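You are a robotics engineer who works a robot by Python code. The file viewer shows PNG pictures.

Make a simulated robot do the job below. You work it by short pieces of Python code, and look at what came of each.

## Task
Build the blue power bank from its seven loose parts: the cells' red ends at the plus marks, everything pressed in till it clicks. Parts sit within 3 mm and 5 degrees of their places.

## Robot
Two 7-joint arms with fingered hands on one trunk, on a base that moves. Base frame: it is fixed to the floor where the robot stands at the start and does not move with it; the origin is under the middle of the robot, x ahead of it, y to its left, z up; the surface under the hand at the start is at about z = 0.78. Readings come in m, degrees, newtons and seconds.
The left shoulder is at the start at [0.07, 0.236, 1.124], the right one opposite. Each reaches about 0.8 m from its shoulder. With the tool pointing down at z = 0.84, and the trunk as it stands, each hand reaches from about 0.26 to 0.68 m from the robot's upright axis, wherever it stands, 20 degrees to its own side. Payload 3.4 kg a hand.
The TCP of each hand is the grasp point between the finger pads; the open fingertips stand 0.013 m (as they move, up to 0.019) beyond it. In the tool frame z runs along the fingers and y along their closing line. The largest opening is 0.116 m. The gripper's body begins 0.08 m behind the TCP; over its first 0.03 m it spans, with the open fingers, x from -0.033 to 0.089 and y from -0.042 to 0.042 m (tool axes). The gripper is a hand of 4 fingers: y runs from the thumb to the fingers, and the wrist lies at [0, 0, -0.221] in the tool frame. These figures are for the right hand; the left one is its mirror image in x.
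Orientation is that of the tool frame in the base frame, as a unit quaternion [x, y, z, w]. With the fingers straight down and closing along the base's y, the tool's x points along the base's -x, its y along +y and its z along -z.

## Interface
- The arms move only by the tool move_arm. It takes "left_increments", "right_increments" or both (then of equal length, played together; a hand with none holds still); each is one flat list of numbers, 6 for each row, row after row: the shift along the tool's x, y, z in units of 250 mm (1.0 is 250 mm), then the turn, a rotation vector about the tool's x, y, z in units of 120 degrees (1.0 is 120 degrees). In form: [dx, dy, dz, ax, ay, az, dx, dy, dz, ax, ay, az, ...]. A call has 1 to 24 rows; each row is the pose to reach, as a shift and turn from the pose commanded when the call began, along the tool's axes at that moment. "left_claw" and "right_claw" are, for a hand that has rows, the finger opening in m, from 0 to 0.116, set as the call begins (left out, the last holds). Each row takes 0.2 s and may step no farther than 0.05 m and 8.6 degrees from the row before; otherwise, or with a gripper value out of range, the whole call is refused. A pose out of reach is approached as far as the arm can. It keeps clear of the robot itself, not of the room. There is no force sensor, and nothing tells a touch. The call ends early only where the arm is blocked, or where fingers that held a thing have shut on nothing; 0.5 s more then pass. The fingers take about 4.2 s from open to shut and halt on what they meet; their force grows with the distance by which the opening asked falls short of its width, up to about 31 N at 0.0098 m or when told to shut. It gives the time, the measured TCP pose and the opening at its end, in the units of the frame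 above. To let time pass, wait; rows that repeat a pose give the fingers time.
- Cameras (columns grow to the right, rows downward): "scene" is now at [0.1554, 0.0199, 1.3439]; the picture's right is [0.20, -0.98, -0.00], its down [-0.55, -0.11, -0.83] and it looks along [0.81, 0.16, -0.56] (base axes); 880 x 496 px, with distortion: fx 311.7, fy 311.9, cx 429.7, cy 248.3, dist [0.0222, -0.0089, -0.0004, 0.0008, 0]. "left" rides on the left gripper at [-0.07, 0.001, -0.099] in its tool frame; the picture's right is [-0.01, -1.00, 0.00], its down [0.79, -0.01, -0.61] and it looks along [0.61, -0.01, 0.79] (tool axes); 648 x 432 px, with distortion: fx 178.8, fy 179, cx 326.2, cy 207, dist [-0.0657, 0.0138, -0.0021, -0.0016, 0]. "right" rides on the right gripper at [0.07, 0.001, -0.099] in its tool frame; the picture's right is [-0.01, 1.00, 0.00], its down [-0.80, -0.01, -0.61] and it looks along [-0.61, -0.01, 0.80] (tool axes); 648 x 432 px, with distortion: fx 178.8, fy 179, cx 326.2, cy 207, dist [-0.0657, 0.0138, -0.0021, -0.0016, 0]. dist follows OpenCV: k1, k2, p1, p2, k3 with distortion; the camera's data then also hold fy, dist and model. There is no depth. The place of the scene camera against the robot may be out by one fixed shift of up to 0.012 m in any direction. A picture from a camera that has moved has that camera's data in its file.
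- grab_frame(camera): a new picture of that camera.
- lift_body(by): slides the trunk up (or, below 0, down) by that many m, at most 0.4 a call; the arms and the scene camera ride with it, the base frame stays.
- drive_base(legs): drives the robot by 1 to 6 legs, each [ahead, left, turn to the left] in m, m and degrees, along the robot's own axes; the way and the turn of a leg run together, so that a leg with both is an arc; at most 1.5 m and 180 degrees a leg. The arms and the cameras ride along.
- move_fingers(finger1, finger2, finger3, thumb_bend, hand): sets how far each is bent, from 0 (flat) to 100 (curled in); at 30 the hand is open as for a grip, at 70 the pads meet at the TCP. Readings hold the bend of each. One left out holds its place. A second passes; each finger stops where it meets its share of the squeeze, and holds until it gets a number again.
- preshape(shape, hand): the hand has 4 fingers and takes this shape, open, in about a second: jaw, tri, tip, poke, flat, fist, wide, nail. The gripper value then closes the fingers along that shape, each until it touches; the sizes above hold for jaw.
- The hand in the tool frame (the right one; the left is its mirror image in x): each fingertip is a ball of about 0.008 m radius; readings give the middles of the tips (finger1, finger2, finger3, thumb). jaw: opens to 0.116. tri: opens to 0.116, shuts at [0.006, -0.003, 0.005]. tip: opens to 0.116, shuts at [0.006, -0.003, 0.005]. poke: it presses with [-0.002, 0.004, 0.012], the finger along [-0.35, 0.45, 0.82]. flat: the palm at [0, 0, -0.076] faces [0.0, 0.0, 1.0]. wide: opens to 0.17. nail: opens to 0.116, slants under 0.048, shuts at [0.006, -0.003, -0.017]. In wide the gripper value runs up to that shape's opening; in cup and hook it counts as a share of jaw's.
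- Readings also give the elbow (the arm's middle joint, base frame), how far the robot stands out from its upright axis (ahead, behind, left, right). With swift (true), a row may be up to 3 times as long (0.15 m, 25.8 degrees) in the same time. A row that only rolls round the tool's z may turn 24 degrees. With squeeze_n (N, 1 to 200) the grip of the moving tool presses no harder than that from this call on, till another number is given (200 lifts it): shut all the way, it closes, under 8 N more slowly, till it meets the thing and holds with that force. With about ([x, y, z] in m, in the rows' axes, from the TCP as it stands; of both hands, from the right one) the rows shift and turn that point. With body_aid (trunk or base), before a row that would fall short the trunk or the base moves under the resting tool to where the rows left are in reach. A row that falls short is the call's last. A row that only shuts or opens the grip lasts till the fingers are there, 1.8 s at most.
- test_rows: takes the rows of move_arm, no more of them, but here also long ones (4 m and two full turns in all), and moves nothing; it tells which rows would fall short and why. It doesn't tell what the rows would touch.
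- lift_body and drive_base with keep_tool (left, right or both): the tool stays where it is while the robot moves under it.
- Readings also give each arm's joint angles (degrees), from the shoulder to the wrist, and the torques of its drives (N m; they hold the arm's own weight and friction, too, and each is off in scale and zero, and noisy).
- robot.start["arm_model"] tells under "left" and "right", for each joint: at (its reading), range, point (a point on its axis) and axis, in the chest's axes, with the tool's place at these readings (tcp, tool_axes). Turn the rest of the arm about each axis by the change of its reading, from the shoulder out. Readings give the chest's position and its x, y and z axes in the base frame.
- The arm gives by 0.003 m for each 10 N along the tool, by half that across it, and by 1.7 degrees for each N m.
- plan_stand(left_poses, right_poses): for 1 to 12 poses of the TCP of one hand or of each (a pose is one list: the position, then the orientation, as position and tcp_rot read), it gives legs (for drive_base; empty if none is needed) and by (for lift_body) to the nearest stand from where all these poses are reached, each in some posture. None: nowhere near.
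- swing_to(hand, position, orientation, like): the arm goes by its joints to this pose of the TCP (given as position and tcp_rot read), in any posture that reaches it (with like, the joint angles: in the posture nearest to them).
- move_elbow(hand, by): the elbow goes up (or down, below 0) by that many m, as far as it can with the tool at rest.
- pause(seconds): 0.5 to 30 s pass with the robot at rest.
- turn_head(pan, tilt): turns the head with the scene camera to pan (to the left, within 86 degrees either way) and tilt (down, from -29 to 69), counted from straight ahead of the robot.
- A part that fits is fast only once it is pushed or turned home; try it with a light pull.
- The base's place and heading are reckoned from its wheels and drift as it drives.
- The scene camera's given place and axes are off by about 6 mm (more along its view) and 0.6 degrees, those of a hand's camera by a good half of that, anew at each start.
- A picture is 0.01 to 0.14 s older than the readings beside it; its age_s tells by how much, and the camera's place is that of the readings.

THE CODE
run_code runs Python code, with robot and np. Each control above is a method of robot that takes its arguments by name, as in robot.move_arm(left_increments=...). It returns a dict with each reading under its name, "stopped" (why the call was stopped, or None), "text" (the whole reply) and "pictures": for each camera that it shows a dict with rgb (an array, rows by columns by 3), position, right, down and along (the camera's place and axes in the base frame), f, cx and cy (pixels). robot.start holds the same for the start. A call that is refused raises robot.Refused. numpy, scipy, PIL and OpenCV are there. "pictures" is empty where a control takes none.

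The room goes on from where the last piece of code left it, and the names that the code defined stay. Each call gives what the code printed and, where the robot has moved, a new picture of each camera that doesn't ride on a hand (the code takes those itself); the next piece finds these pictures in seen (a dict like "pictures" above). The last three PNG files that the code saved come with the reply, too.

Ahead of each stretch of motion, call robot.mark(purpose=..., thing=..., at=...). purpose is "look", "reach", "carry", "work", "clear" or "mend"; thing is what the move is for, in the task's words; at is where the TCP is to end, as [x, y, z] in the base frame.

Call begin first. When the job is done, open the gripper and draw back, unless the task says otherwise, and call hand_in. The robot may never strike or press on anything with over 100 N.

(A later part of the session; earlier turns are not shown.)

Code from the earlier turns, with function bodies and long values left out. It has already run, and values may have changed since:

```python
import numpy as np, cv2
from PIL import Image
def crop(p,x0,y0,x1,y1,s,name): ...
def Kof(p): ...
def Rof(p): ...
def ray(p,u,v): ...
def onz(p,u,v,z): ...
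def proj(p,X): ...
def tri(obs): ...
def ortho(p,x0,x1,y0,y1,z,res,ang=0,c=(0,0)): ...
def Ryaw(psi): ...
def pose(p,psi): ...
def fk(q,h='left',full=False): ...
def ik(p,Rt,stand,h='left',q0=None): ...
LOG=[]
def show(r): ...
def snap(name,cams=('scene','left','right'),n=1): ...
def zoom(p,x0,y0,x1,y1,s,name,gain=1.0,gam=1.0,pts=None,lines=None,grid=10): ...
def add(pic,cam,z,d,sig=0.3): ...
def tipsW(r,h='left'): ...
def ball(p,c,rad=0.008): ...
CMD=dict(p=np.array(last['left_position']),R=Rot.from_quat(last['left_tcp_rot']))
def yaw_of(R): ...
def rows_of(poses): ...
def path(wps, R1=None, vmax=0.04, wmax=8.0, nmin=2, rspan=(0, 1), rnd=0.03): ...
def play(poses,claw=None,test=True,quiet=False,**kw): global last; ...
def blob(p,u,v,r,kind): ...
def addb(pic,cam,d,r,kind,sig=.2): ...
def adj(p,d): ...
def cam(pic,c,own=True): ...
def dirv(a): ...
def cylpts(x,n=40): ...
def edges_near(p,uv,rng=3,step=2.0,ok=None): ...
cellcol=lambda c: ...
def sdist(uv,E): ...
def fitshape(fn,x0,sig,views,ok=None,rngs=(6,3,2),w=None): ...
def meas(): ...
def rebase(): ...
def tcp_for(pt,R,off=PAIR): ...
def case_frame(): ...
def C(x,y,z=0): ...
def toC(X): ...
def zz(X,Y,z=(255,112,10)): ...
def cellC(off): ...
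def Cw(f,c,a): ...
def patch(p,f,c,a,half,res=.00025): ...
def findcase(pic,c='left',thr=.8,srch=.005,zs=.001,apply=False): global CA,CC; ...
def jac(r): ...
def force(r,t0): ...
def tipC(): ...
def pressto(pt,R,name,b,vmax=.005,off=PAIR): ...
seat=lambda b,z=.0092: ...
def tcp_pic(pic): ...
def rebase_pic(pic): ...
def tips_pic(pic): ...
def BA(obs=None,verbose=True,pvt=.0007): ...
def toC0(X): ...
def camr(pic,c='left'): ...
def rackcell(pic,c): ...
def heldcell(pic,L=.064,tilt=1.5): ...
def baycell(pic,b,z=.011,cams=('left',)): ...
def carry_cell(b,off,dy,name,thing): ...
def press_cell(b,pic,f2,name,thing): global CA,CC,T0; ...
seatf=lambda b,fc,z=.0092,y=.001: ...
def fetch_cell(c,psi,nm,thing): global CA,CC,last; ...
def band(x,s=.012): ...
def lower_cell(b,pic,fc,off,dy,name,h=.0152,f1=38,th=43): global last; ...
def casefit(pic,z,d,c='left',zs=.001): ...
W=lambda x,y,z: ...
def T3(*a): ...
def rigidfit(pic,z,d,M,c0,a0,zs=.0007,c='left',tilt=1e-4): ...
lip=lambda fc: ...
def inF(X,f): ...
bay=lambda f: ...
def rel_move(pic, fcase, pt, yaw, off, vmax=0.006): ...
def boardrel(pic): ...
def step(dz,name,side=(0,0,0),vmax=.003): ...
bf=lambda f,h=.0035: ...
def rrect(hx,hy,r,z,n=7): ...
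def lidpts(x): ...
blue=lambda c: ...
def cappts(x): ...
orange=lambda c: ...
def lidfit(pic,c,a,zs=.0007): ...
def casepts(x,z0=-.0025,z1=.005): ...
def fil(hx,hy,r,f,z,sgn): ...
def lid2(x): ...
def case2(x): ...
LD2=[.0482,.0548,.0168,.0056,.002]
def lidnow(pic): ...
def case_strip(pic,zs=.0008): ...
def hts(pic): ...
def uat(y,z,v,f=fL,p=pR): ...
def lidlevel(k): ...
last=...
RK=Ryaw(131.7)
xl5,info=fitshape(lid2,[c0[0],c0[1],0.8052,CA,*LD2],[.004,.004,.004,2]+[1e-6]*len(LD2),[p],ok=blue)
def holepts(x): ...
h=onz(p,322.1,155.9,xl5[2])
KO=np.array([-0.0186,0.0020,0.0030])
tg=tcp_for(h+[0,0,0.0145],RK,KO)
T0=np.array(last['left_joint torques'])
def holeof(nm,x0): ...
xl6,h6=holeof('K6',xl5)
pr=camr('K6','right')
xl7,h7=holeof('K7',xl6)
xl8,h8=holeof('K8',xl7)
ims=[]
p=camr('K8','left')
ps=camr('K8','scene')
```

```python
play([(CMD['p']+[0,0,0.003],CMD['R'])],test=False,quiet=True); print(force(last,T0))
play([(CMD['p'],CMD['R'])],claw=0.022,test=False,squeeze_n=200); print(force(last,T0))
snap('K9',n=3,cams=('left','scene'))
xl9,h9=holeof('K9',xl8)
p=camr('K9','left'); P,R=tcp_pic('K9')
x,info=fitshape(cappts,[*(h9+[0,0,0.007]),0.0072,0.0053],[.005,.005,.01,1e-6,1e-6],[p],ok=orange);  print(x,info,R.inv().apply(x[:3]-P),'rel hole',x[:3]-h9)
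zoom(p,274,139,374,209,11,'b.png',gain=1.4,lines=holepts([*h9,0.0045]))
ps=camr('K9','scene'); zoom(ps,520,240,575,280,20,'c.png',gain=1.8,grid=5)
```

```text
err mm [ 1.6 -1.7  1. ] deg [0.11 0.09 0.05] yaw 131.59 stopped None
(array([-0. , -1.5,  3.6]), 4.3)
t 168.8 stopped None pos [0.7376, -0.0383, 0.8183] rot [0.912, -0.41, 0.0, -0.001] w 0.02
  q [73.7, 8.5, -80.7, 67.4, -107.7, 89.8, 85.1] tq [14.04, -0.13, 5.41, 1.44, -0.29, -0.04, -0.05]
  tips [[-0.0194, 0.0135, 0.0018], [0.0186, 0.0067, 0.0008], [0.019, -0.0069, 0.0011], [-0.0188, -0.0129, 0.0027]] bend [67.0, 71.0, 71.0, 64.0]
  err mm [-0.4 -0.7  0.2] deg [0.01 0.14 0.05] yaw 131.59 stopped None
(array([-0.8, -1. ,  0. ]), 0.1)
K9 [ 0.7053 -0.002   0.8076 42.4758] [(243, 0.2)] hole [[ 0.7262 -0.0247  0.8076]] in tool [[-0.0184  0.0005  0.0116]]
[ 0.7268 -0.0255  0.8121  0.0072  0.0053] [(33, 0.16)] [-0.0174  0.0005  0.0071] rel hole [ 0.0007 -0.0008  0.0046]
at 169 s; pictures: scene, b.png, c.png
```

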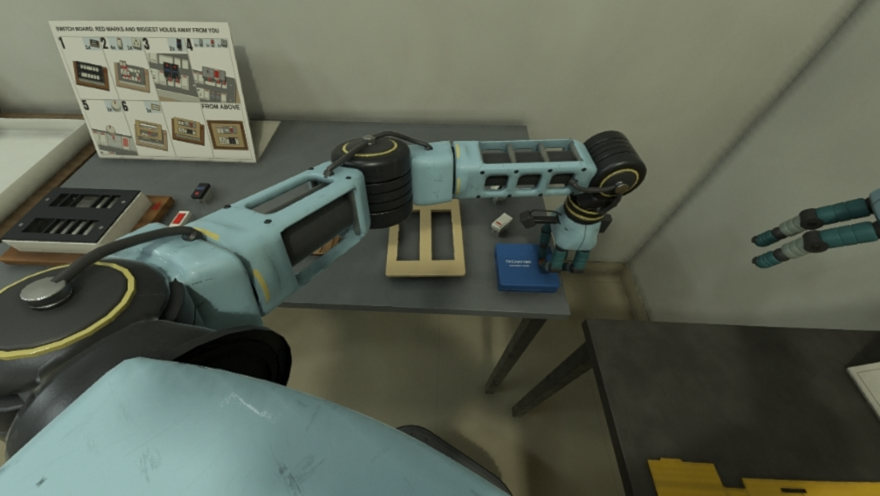

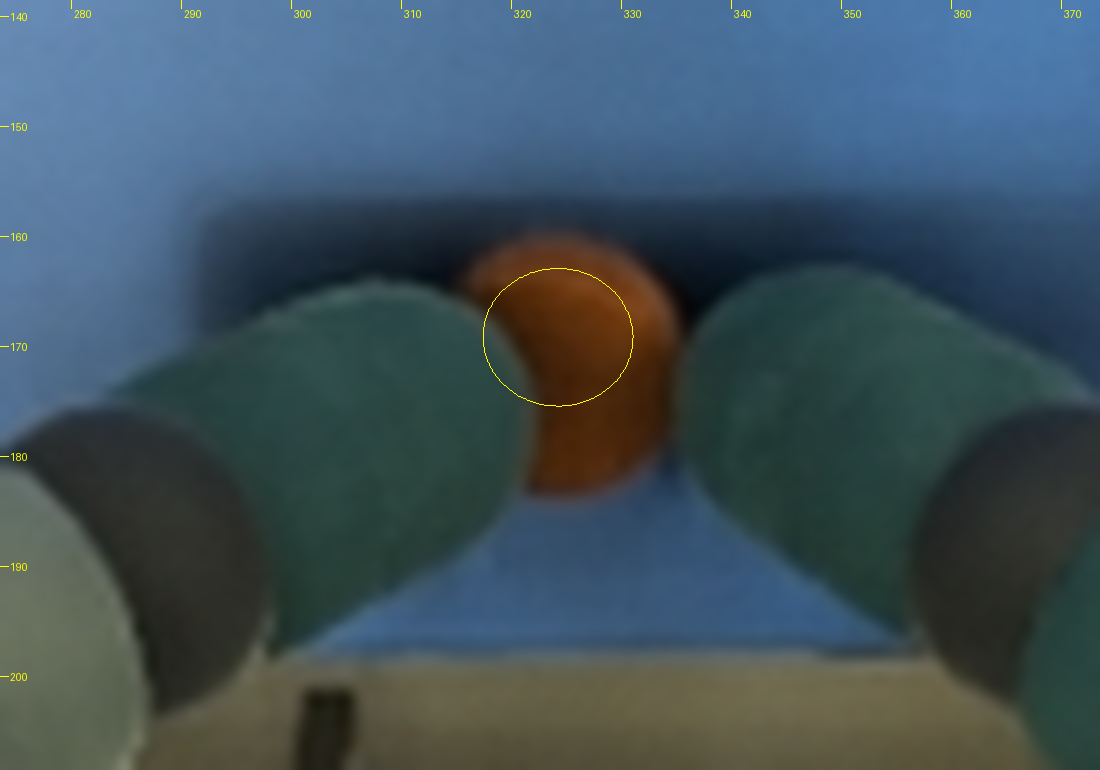

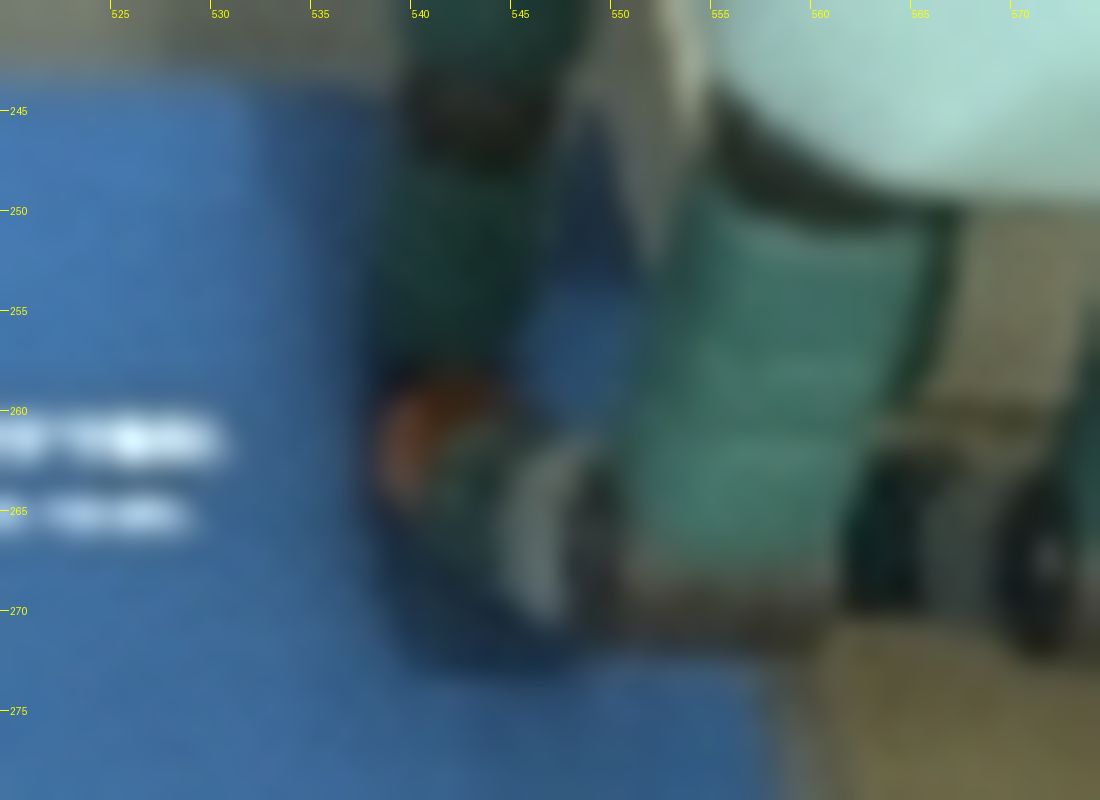

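```python
rr=robot.grab_frame(camera='left'); print(rr['text'][:2500])
print(last['text'][:1500])
snap('K10',n=3,cams=('left','scene'))
p=camr('K10','left')
zoom(p,234,119,414,249,6,'b.png',gain=1.4)
for l in LOG[-40:]:
    r=l[2]; print(r['time_s'],r['left_width'],np.round(np.array(r['left_fingertips'])[:,1:].ravel()*1000,1))
```

```text
taken
time_s: 168.8
left_position: [0.7376, -0.0383, 0.8183]
left_tcp_rot: [0.912, -0.41, 0.0, -0.001]
left_width: 0.02
left_shape: tip
left_bend: [67.0, 71.0, 71.0, 64.0]
left_fingertips: [[-0.0194, 0.0135, 0.0018], [0.0186, 0.0067, 0.0008], [0.019, -0.0069, 0.0011], [-0.0188, -0.0129, 0.0027]]
left_joint angles: [73.7, 8.5, -80.7, 67.4, -107.7, 89.8, 85.1]
left_joint torques: [14.04, -0.13, 5.41, 1.44, -0.29, -0.04, -0.05]
left_elbow: [0.4948, 0.1533, 1.0485]
right_position: [0.8052, -0.2994, 0.9954]
right_tcp_rot: [-0.124, 0.992, 0.0, -0.001]
right_width: 0.1161
right_shape: jaw
right_bend: [30.0, 30.0, 30.0, 30.0]
right_fingertips: [[0.0186, 0.0662, 0.005], [-0.0194, 0.0664, 0.0053], [-0.0188, -0.0657, 0.0052], [0.0192, -0.0659, 0.005]]
right_joint angles: [78.0, 43.7, -55.1, 86.0, -101.6, 115.4, 127.1]
right_joint torques: [13.65, 0.07, 5.08, 0.3, 0.18, 0.01, -0.11]
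right_elbow: [0.6076, -0.4987, 1.0933]
left joints allow a turn about the tool's z of: [250.0, -90.0]
trunk travel left (down, up): [-0.63, 0.31]
robot x, y, heading: [0.2337, -0.1768, 14.2]
stands out: [0.583, 0.263, 0.316, 0.485]
chest position: [0.2355, -0.1733, 1.1225]
chest axes: [[0.9694, 0.2456, -0.0031], [-0.2456, 0.9694, 0.001], [0.0033, -0.0002, 1.0]]
head pan, tilt: [29.9, 53.9]
92.1 0.0179 [ 17.4   5.9  17.5   5.1 -17.4   4.2 -17.1   4. ]
94.1 0.019 [ 17.1   3.8  17.5   5.1 -17.4   4.2 -16.1   3.9]
95.1 0.0174 [ 17.5   5.5  17.5   5.1 -17.4   4.2 -18.2   5.3]
98.3 0.0117 [ 13.4   4.1  14.1   4.7 -13.8   5.  -13.6   4.3]
101.7 0.0117 [ 13.4   4.1  14.1   4.7 -13.8   5.  -13.6   4.3]
102.8 0.012 [ 13.4   4.1  14.1   4.7 -13.8   5.  -13.6   4.3]
104.6 0.0019 [10.6  3.9  3.7  4.1 -6.3  2.9 -7.4  4.6]
106.0 0.0021 [10.6  3.9  3.7  4.1 -6.3  2.9 -7.4  4.6]
109.8 0.0021 [10.6  3.9  3.7  4.1 -6.3  2.9 -7.4  4.6]
111.8 0.0021 [10.6  3.9  3.7  4.1 -6.3  2.9 -7.4  4.6]
113.1 0.0021 [10.6  3.9  3.7  4.1 -6.3  2.9 -7.4  4.6]
114.2 0.0021 [ 9.9  3.9  3.7  4.1 -6.3  2.9 -7.4  4.6]
115.2 0.0021 [ 9.9  3.9  3.7  4.1 -6.3  2.9 -7.4  4.6]
116.5 0.002 [ 9.9  3.9  3.7  4.1 -6.3  2.9 -7.4  4.6]
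117.4 0.002 [ 9.9  3.9  3.7  4.1 -6.3  2.9 -7.4  4.6]
120.2 0.0142 [ 16.2   5.3  15.4   4.8 -14.8   4.3 -15.1   5. ]
126.5 0.115 [ 65.9   4.9  66.4   5.3 -65.8   5.  -65.9   3.8]
128.0 0.115 [ 65.9   4.9  66.4   5.3 -65.8   5.  -65.9   3.8]
129.5 0.115 [ 65.9   4.9  66.4   5.3 -65.8   5.  -65.9   3.8]
131.5 0.0894 [ 53.3   4.8  54.3   4.7 -52.    5.  -51.7   4.3]
132.7 0.0895 [ 53.3   4.8  54.3   4.7 -52.    5.  -51.7   4.3]
138.7 0.0895 [ 53.3   4.8  54.3   4.7 -52.    5.  -51.7   4.3]
139.9 0.0895 [ 53.3   4.8  54.3   4.7 -52.    5.  -51.7   4.3]
141.0 0.0894 [ 53.3   4.8  54.3   4.7 -52.    5.  -51.7   4.3]
142.0 0.0894 [ 53.3   4.8  54.3   4.7 -52.    5.  -51.7   4.3]
142.9 0.0894 [ 53.3   4.8  54.3   4.7 -52.    5.  -51.7   4.3]
144.0 0.0893 [ 53.3   4.8  54.3   4.7 -52.    5.  -51.7   4.3]
145.8 0.0897 [ 54.9   4.6  54.3   4.7 -52.    5.  -51.7   4.3]
147.0 0.0897 [ 54.9   4.6  54.3   4.7 -52.    5.  -51.7   4.3]
152.3 0.0277 [ 22.3   3.9  21.7   4.5 -21.9   5.2 -22.2   4.9]
155.3 0.0277 [ 22.3   3.9  21.7   4.5 -21.9   5.2 -22.2   4.9]
156.1 0.0277 [ 22.3   3.9  21.7   4.5 -21.9   5.2 -22.2   4.9]
157.7 0.0062 [14.8  3.7  5.6  3.6 -5.9  2.9 -9.9  4.1]
159.1 0.0062 [14.8  3.7  5.6  3.6 -5.9  2.9 -9.9  4.1]
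163.6 0.0058 [ 13.7   3.8   5.6   3.6  -5.9   2.9 -11.7   3.8]
165.1 0.0058 [ 13.7   3.8   5.6   3.6  -5.9   2.9 -11.7   3.8]
166.1 0.0058 [ 13.7   3.8   5.6   3.6  -5.9   2.9 -11.7   3.8]
167.0 0.0065 [ 13.7   3.8   5.6   3.6  -5.9   2.9 -11.7   3.8]
167.4 0.0065 [ 13.7   3.8   5.6   3.6  -5.9   2.9 -11.7   3.8]
168.8 0.02 [ 13.5   1.8   6.7   0.8  -6.9   1.1 -12.9   2.7]
at 169 s; pictures: b.png
```

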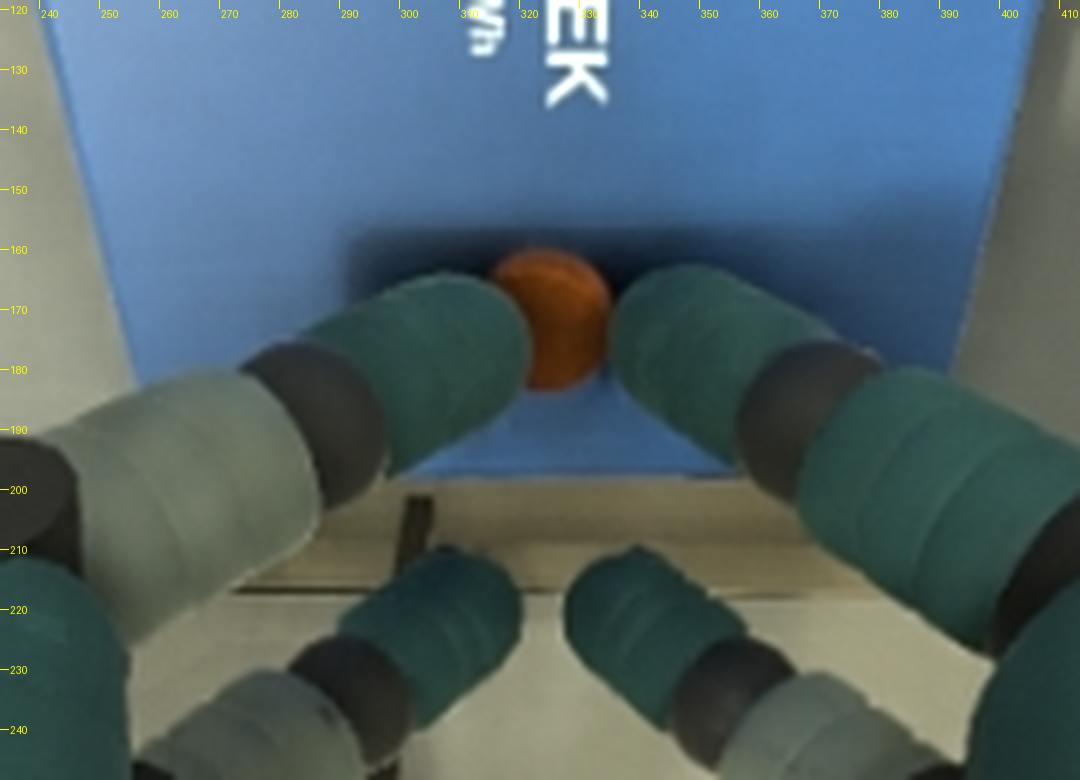

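```python
rebase_pic('K10')
robot.mark(purpose='work',thing='button',at=[float(a) for a in CMD['p']+[0,0,0.004]])
play(path([CMD['p']+RK.apply([0.0008,0,-0.010])],RK,vmax=0.008),claw=0.0,test=False,squeeze_n=9); print(force(last,T0))
snap('K11',n=3,cams=('left','scene'))
xl11,h11=holeof('K11',xl9)
p=camr('K11','left'); P,R=tcp_pic('K11')
zoom(p,274,139,374,209,11,'b.png',gain=1.6,lines=cappts([*(h11+[0,0,0.0053]),0.0072,0.0053]))
ps=camr('K11','scene'); zoom(ps,520,240,575,280,20,'c.png',gain=1.8,grid=5)
```

```text
t 170.4 stopped None pos [0.7391, -0.0377, 0.8281] rot [0.914, -0.406, 0.001, 0.003] w 0.0001
  q [74.5, 8.7, -79.9, 67.9, -106.9, 90.7, 85.6] tq [13.65, -1.54, 5.57, 1.21, -0.05, 0.05, -0.04]
  tips [[-0.0191, 0.0099, 0.0034], [0.0193, 0.0061, 0.0043], [0.0199, -0.0064, 0.0041], [-0.019, -0.0027, 0.0032]] bend [69.0, 71.0, 71.0, 71.0]
  err mm [-0.2  1.1 -1.1] deg [-0.36  0.04  0.4 ] yaw 132.1 stopped None
(array([ 0.2, -0.3, -0.2]), 0.1)
K11 [ 0.7035 -0.0018  0.8072 42.3269] [(228, 0.2)] hole [[ 0.7243 -0.0245  0.8072]] in tool [[-0.0195  0.0016  0.0203]]
at 170 s; pictures: scene, b.png, c.png
```

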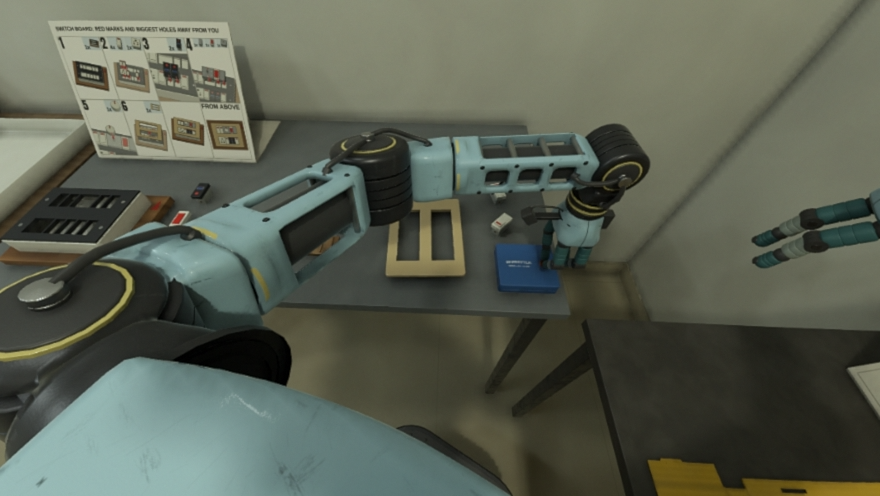

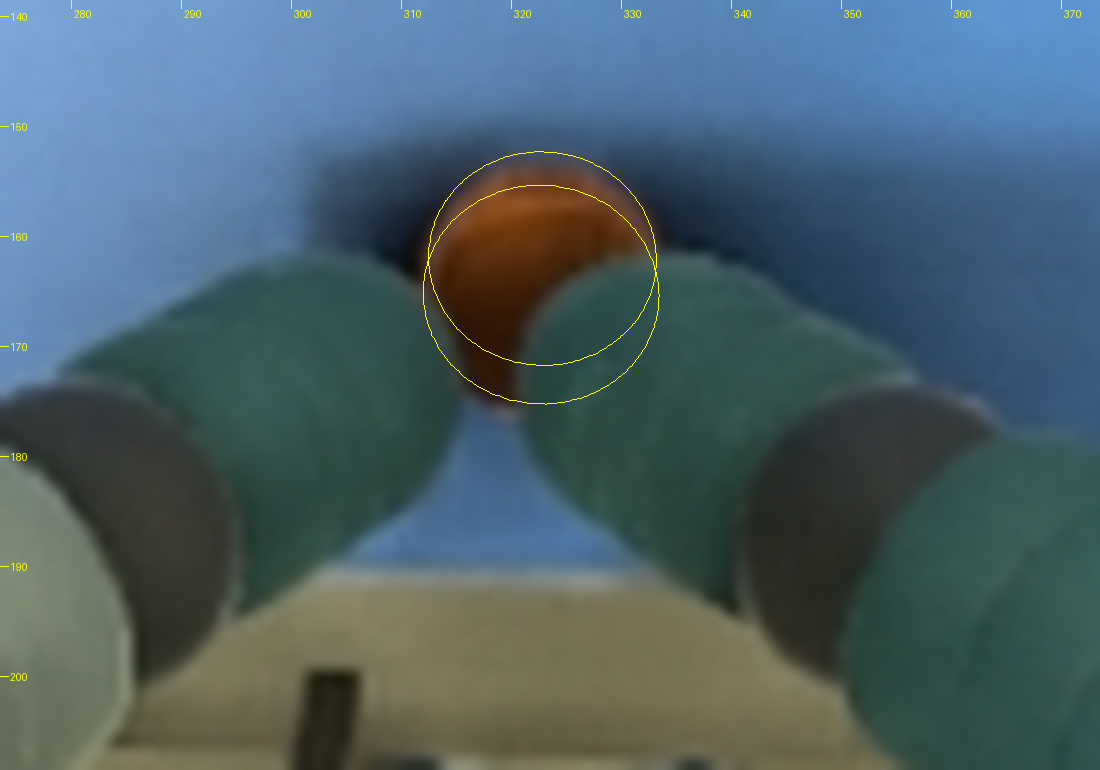

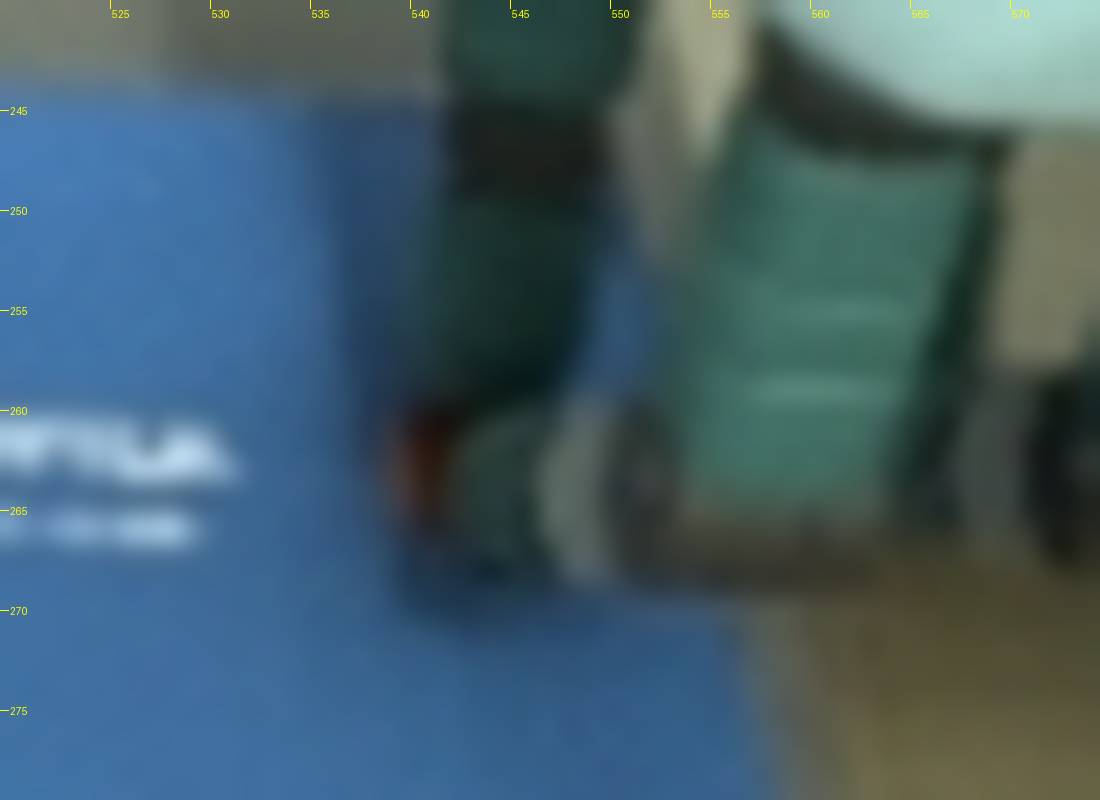

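```python
rebase_pic('K11')
T0=np.array(last['left_joint torques'])
play(path([CMD['p']+RK.apply([-0.0005,-0.001,0.002]),CMD['p']+RK.apply([-0.0005,-0.001,0.0085])],RK,vmax=0.003),test=False); print(force(last,T0))
snap('K12',n=3,cams=('left','scene'))
xl12,h12=holeof('K12',xl11)
p=camr('K12','left'); P,R=tcp_pic('K12')
zoom(p,274,139,374,209,11,'b.png',gain=1.6,lines=cappts([*(h12+[0,0,0.0053]),0.0072,0.0053]))
ps=camr('K12','scene'); zoom(ps,520,240,575,280,20,'c.png',gain=1.8,grid=5)
```

```text
t 171.7 stopped None pos [0.7381, -0.0381, 0.8222] rot [0.912, -0.41, -0.001, 0.001] w 0.0001
  q [74.2, 8.2, -80.3, 66.8, -107.2, 90.3, 84.5] tq [9.71, -0.48, 2.85, 1.14, 0.12, 0.19, -0.02]
  tips [[-0.0187, 0.0093, 0.0042], [0.0193, 0.0061, 0.0043], [0.0199, -0.0064, 0.0041], [-0.019, -0.0027, 0.0032]] bend [70.0, 71.0, 71.0, 73.0]
  err mm [-0.8 -1.3  3.1] deg [-0.06  0.15 -0.11] yaw 131.59 stopped None
(array([1.1, 0.1, 8.4]), 8.8)
K12 [ 0.7045 -0.0008  0.8064 42.1358] [(222, 0.2)] hole [[ 0.7252 -0.0236  0.8064]] in tool [[-0.0194  0.0025  0.0156]]
at 172 s; pictures: scene, b.png, c.png
```

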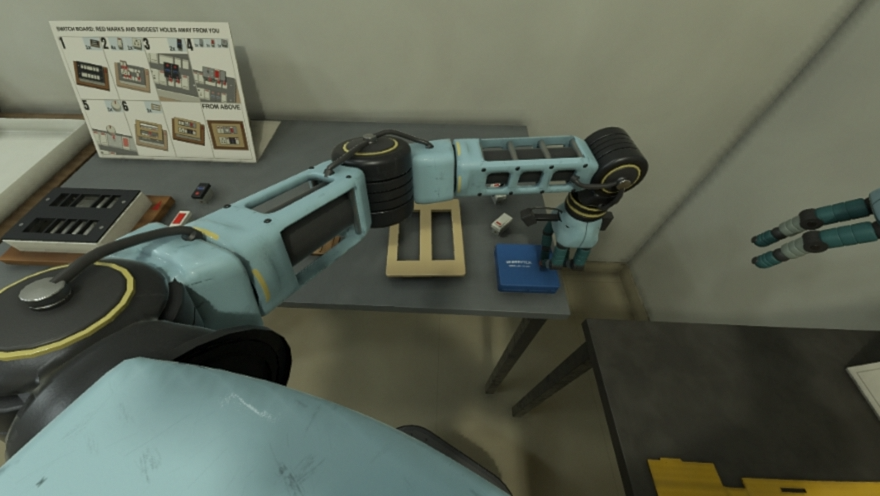

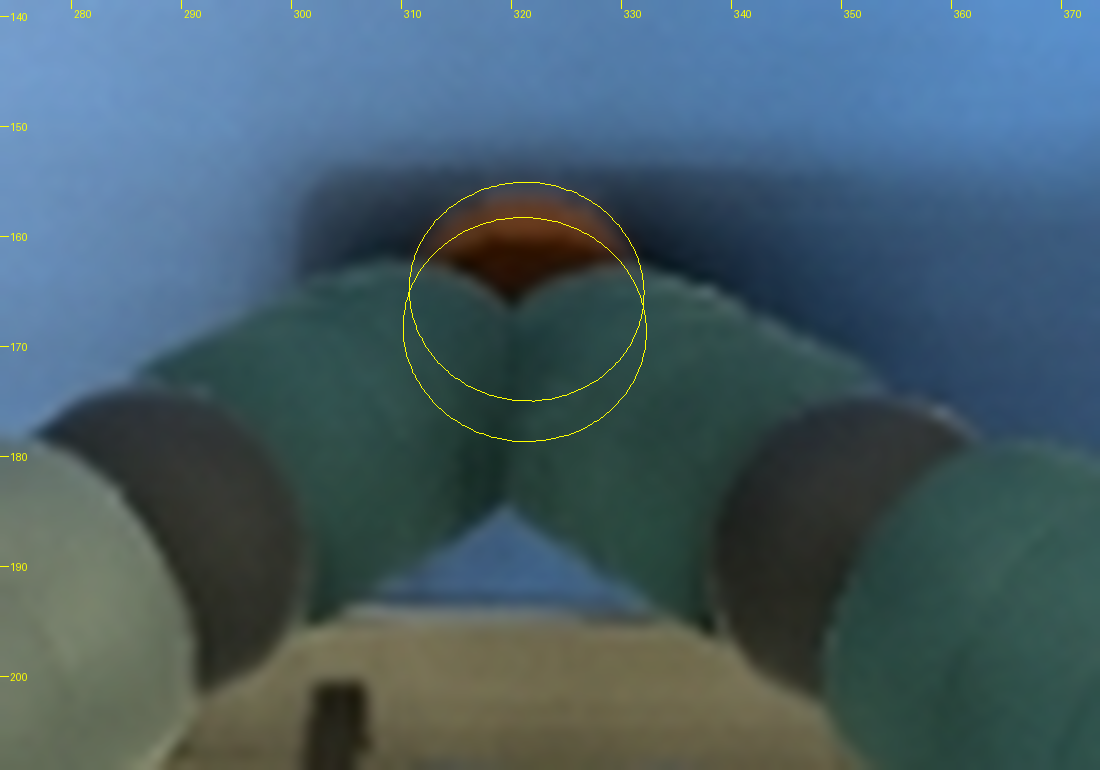

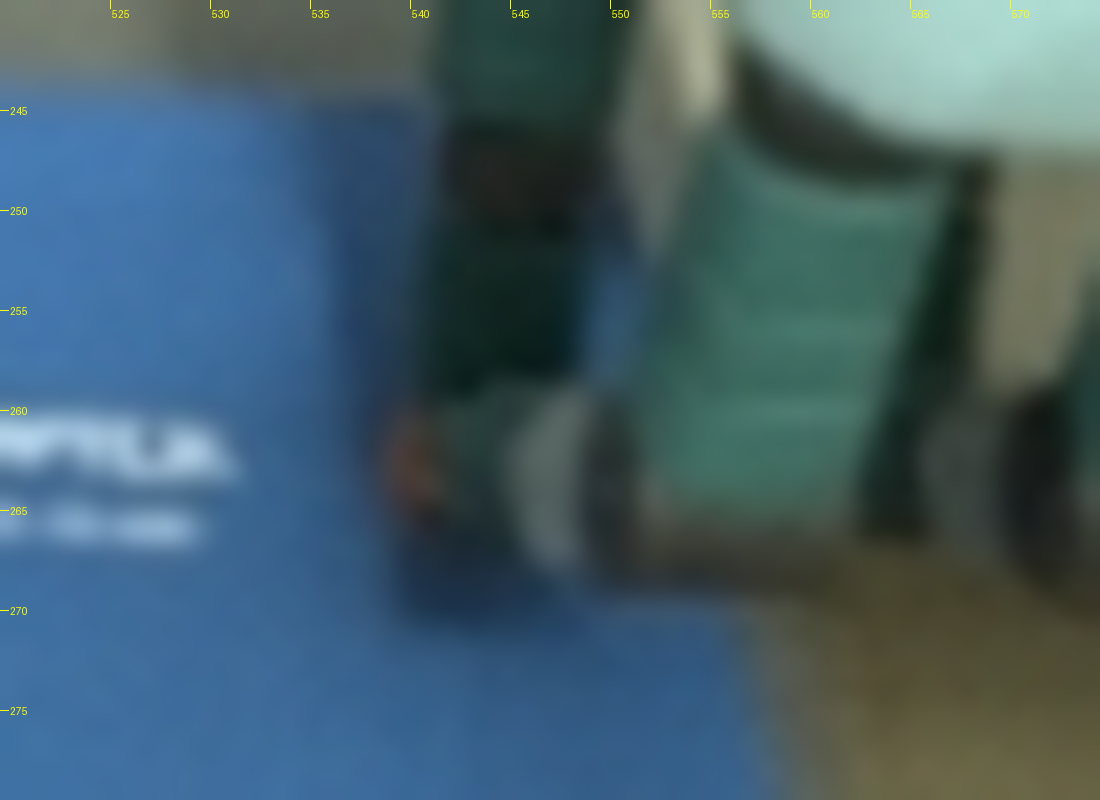

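```python
play(path([CMD['p']+[0,0,-0.005]],RK,vmax=0.003),test=False); print(force(last,T0))
snap('K13',n=3,cams=('left','scene'))
xl13,h13=holeof('K13',xl12)
ims=[]
for nm,hh in [('K12',h12),('K13',h13)]:
    pp=camr(nm,'left'); ims.append(np.array(zoom(pp,295,125,350,200,13,'b.png',gain=1.8,grid=5)))
    print(nm,(pp['rgb'][152:168,319:323,0].astype(float)-pp['rgb'][152:168,319:323,2]).mean(1).round().astype(int), proj(pp,np.array([hh])))
Image.fromarray(np.hstack(ims)).save('b.png')
ps=camr('K13','scene'); zoom(ps,520,240,575,280,20,'c.png',gain=1.8,grid=5)
```

```text
t 172.8 stopped None pos [0.7383, -0.038, 0.8218] rot [0.912, -0.411, -0.002, 0.0] w 0.0001
  q [74.2, 7.8, -80.5, 66.1, -107.2, 90.3, 84.2] tq [3.84, -0.11, 0.28, 0.51, 0.56, -0.09, 0.01]
  tips [[-0.0187, 0.0093, 0.0042], [0.0189, 0.005, 0.0044], [0.0199, -0.0064, 0.0041], [-0.0192, -0.0023, 0.0019]] bend [70.0, 71.0, 71.0, 73.0]
  err mm [-0.6 -1.2  7.7] deg [ 0.09  0.21 -0.22] yaw 131.48 stopped None
(array([ 1.4,  2. , 19.6]), 19.3)
K13 [ 0.7046 -0.0015  0.8076 42.182 ] [(231, 0.2)] hole [[ 0.7253 -0.0242  0.8076]] in tool [[-0.0192  0.0029  0.0152]]
K12 [-38 -32 -27 -19  -1  24  41  45  40  31  26  22  17   7  -5 -13] [[321.3807 165.3585]]
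K13 [-42 -39 -35 -26  -7  19  38  44  40  33  28  24  17   5  -7 -14] [[320.8232 165.7884]]
at 173 s; pictures: scene, b.png, c.png
```

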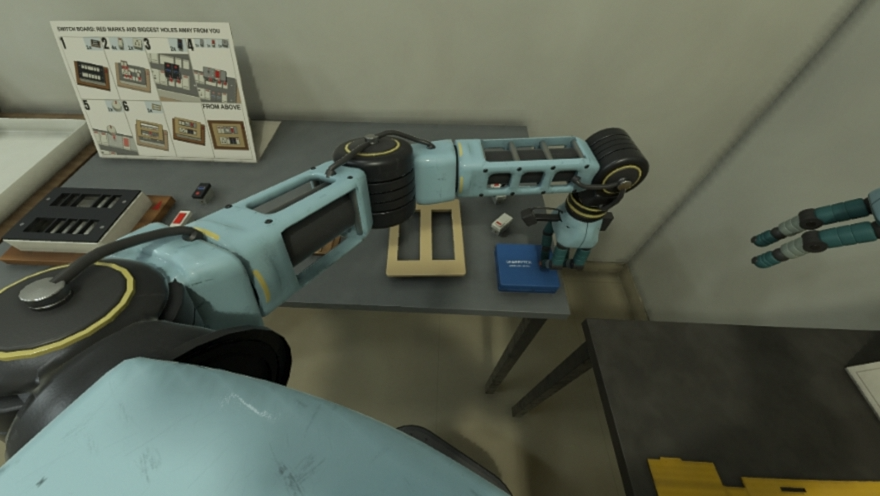

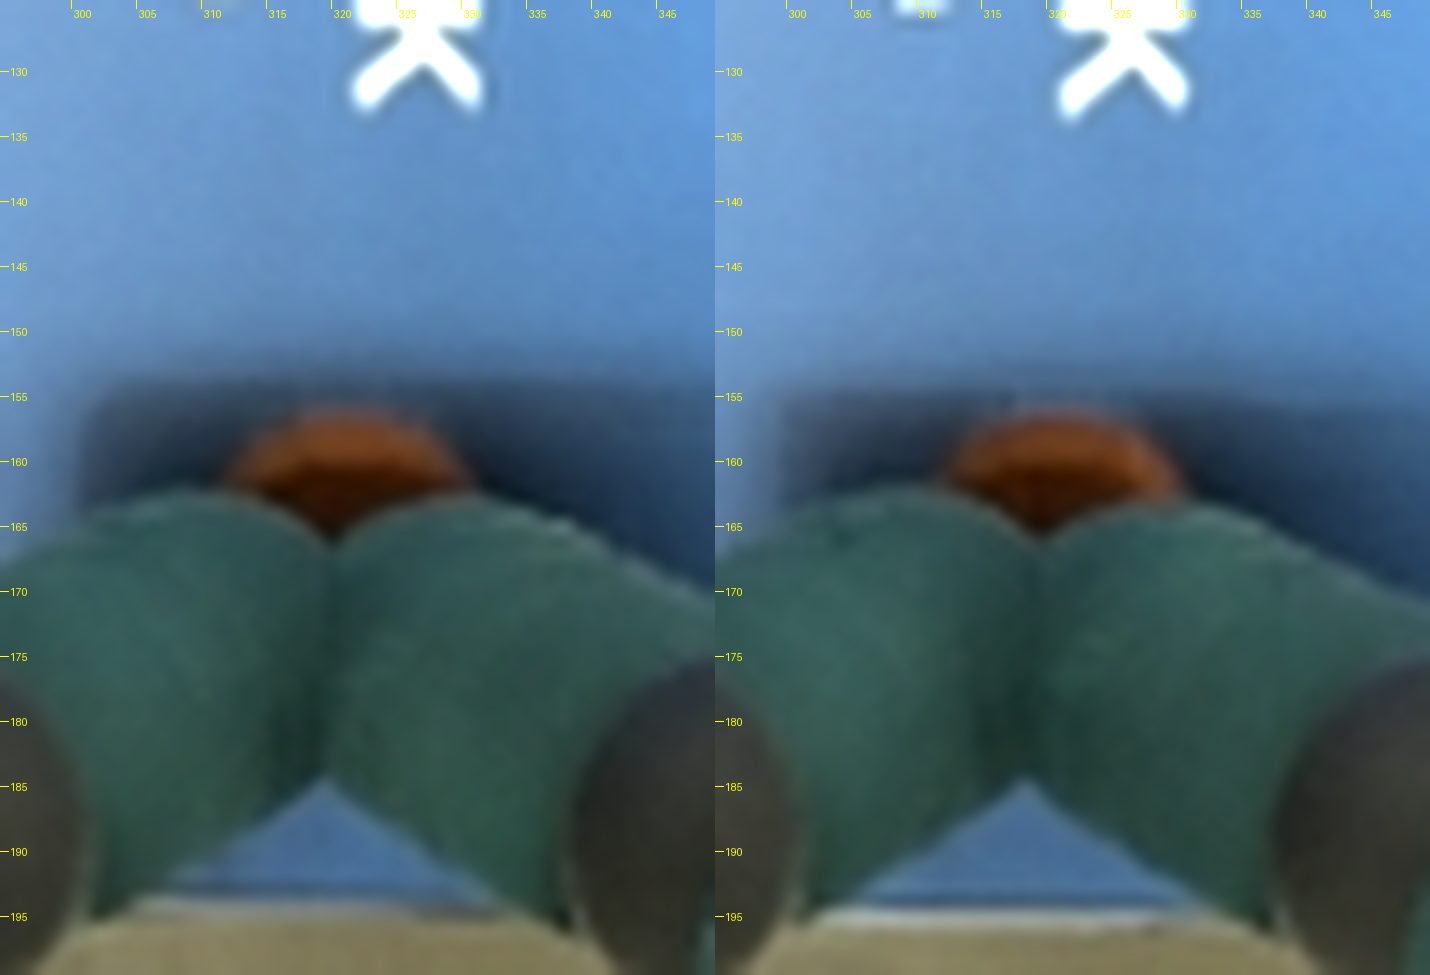

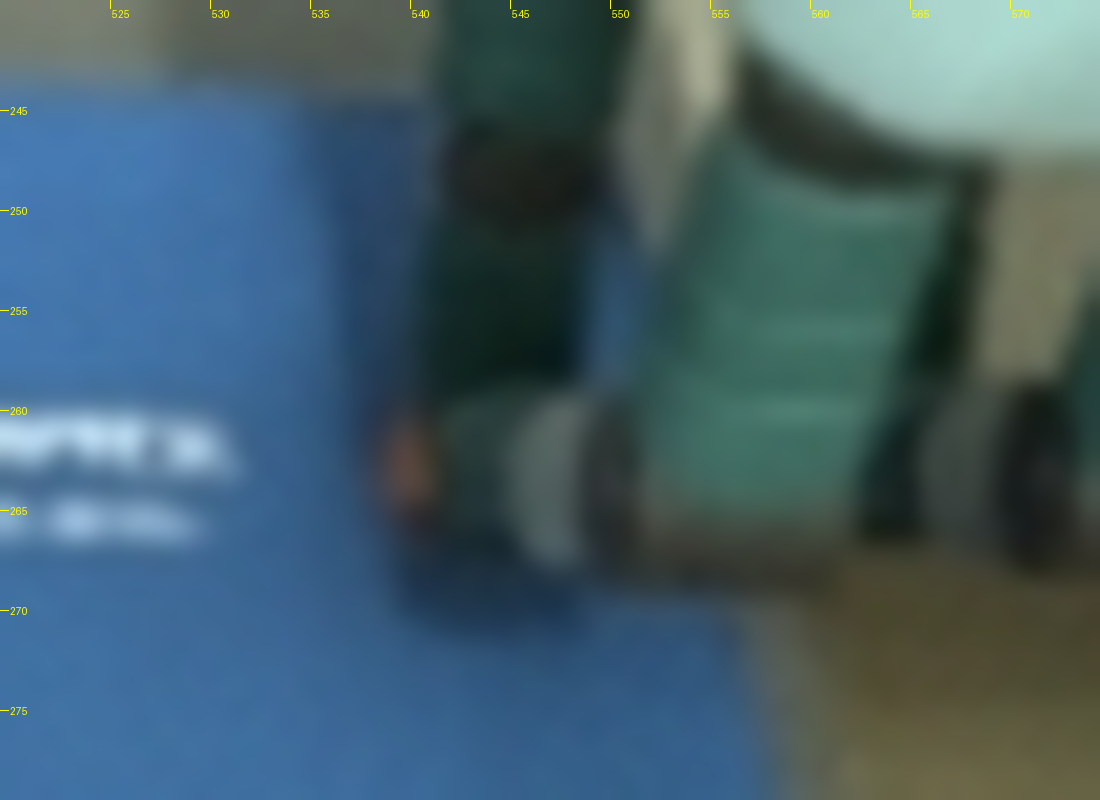

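```python
play(path([CMD['p']+[0,0,-0.004]],RK,vmax=0.003),test=False); print(force(last,T0))
snap('K14',n=3,cams=('left','scene'))
xl14,h14=holeof('K14',xl13)
ims=[]
for nm,hh in [('K13',h13),('K14',h14)]:
    pp=camr(nm,'left'); ims.append(np.array(zoom(pp,295,125,350,200,13,'b.png',gain=1.8,grid=5)))
    print(nm,(pp['rgb'][152:168,319:323,0].astype(float)-pp['rgb'][152:168,319:323,2]).mean(1).round().astype(int), proj(pp,np.array([hh])))
Image.fromarray(np.hstack(ims)).save('b.png')
```

```text
t 173.6 stopped None pos [0.739, -0.037, 0.8225] rot [0.912, -0.411, -0.002, -0.001] w 0.0001
  q [74.2, 7.7, -80.6, 65.8, -107.3, 90.3, 84.1] tq [0.82, -0.91, -1.58, -0.06, 0.77, -0.02, 0.03]
  tips [[-0.0191, 0.0098, 0.0023], [0.0189, 0.005, 0.0044], [0.0199, -0.0064, 0.0041], [-0.0192, -0.0023, 0.0019]] bend [70.0, 71.0, 71.0, 74.0]
  err mm [ 0.1 -0.2 12.4] deg [ 0.2   0.16 -0.22] yaw 131.48 stopped None
(array([ 2.3,  2.5, 26. ]), 25.8)
K14 [ 0.7038 -0.0013  0.8076 42.223 ] [(232, 0.2)] hole [[ 0.7245 -0.0241  0.8076]] in tool [[-0.0194  0.003   0.0148]]
K13 [-42 -39 -35 -26  -7  19  38  44  40  33  28  24  17   5  -7 -14] [[320.8232 165.7884]]
K14 [-41 -37 -34 -27 -12  13  34  42  41  35  30  25  18   6  -6 -14] [[320.6432 165.7636]]
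at 174 s; pictures: scene, b.png
```

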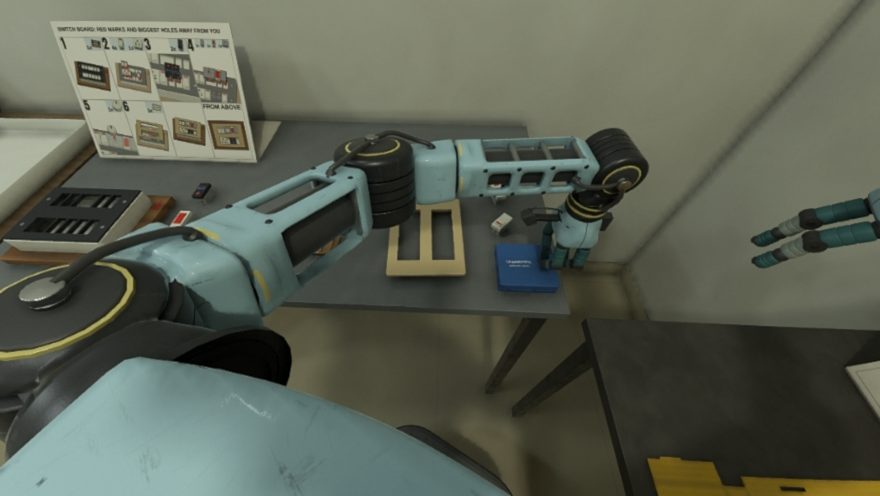

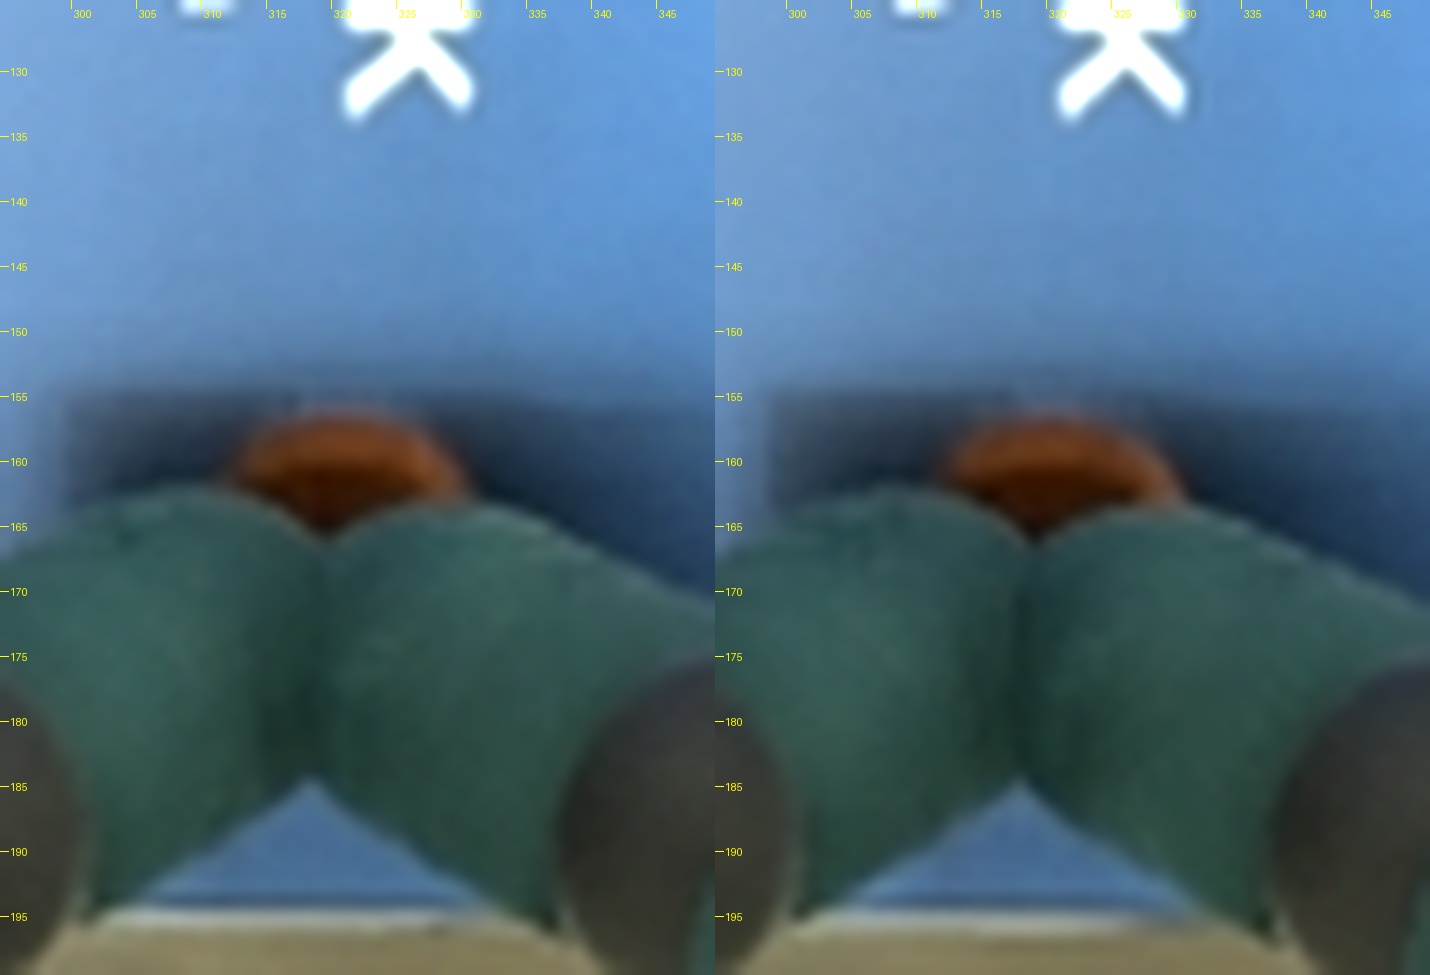

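```python
play(path([CMD['p']+[0,0,0.016]],RK,vmax=0.01),test=False,quiet=True); print(force(last,T0))
play(path([CMD['p']+[0,0,0.002]],RK,vmax=0.01,nmin=4),claw=0.026,test=False); print(force(last,T0))
snap('K15',n=3)
xl15,h15=holeof('K15',xl14)
p=camr('K15','left'); P,R=tcp_pic('K15')
x,info=fitshape(cappts,[*(h15+[0,0,0.006]),0.0072,0.0053],[.005,.005,.01,1e-6,1e-6],[p],ok=orange);  print(x,info,R.inv().apply(x[:3]-P),'rel hole',R.inv().apply(x[:3]-h15))
zoom(p,274,129,374,204,11,'b.png',gain=1.6)
ps=camr('K15','scene'); zoom(ps,520,240,575,280,20,'c.png',gain=1.8,grid=5)
```

```text
err mm [ 1.3  0.3 -1.1] deg [-0.01  0.26 -0.11] yaw 131.59 stopped None
(array([-0.2, -0.2, -0.7]), -0.7)
t 176.5 stopped None pos [0.739, -0.038, 0.8272] rot [0.912, -0.41, -0.001, 0.001] w 0.0262
  q [74.6, 8.6, -80.1, 67.8, -106.8, 90.8, 85.0] tq [14.2, -1.3, 5.56, 1.43, -0.04, 0.06, -0.05]
  tips [[-0.0184, 0.0215, 0.005], [0.0187, 0.0213, 0.0061], [0.0185, -0.0221, 0.0047], [-0.019, -0.021, 0.0047]] bend [61.0, 61.0, 61.0, 61.0]
  err mm [ 0.1 -1.2 -0.9] deg [-0.06  0.15 -0.11] yaw 131.59 stopped None
(array([ 0.1, -0.1, -0.6]), -0.5)
K15 [ 0.7041 -0.0016  0.8079 42.2887] [(245, 0.2)] hole [[ 0.7249 -0.0243  0.8079]] in tool [[-0.0188  0.0023  0.0198]]
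[ 0.7249 -0.0244  0.814   0.0072  0.0053] [(48, 0.19)] [-0.0187  0.0024  0.0137] rel hole [ 0.0001  0.     -0.0061]
at 177 s; pictures: scene, b.png, c.png
```

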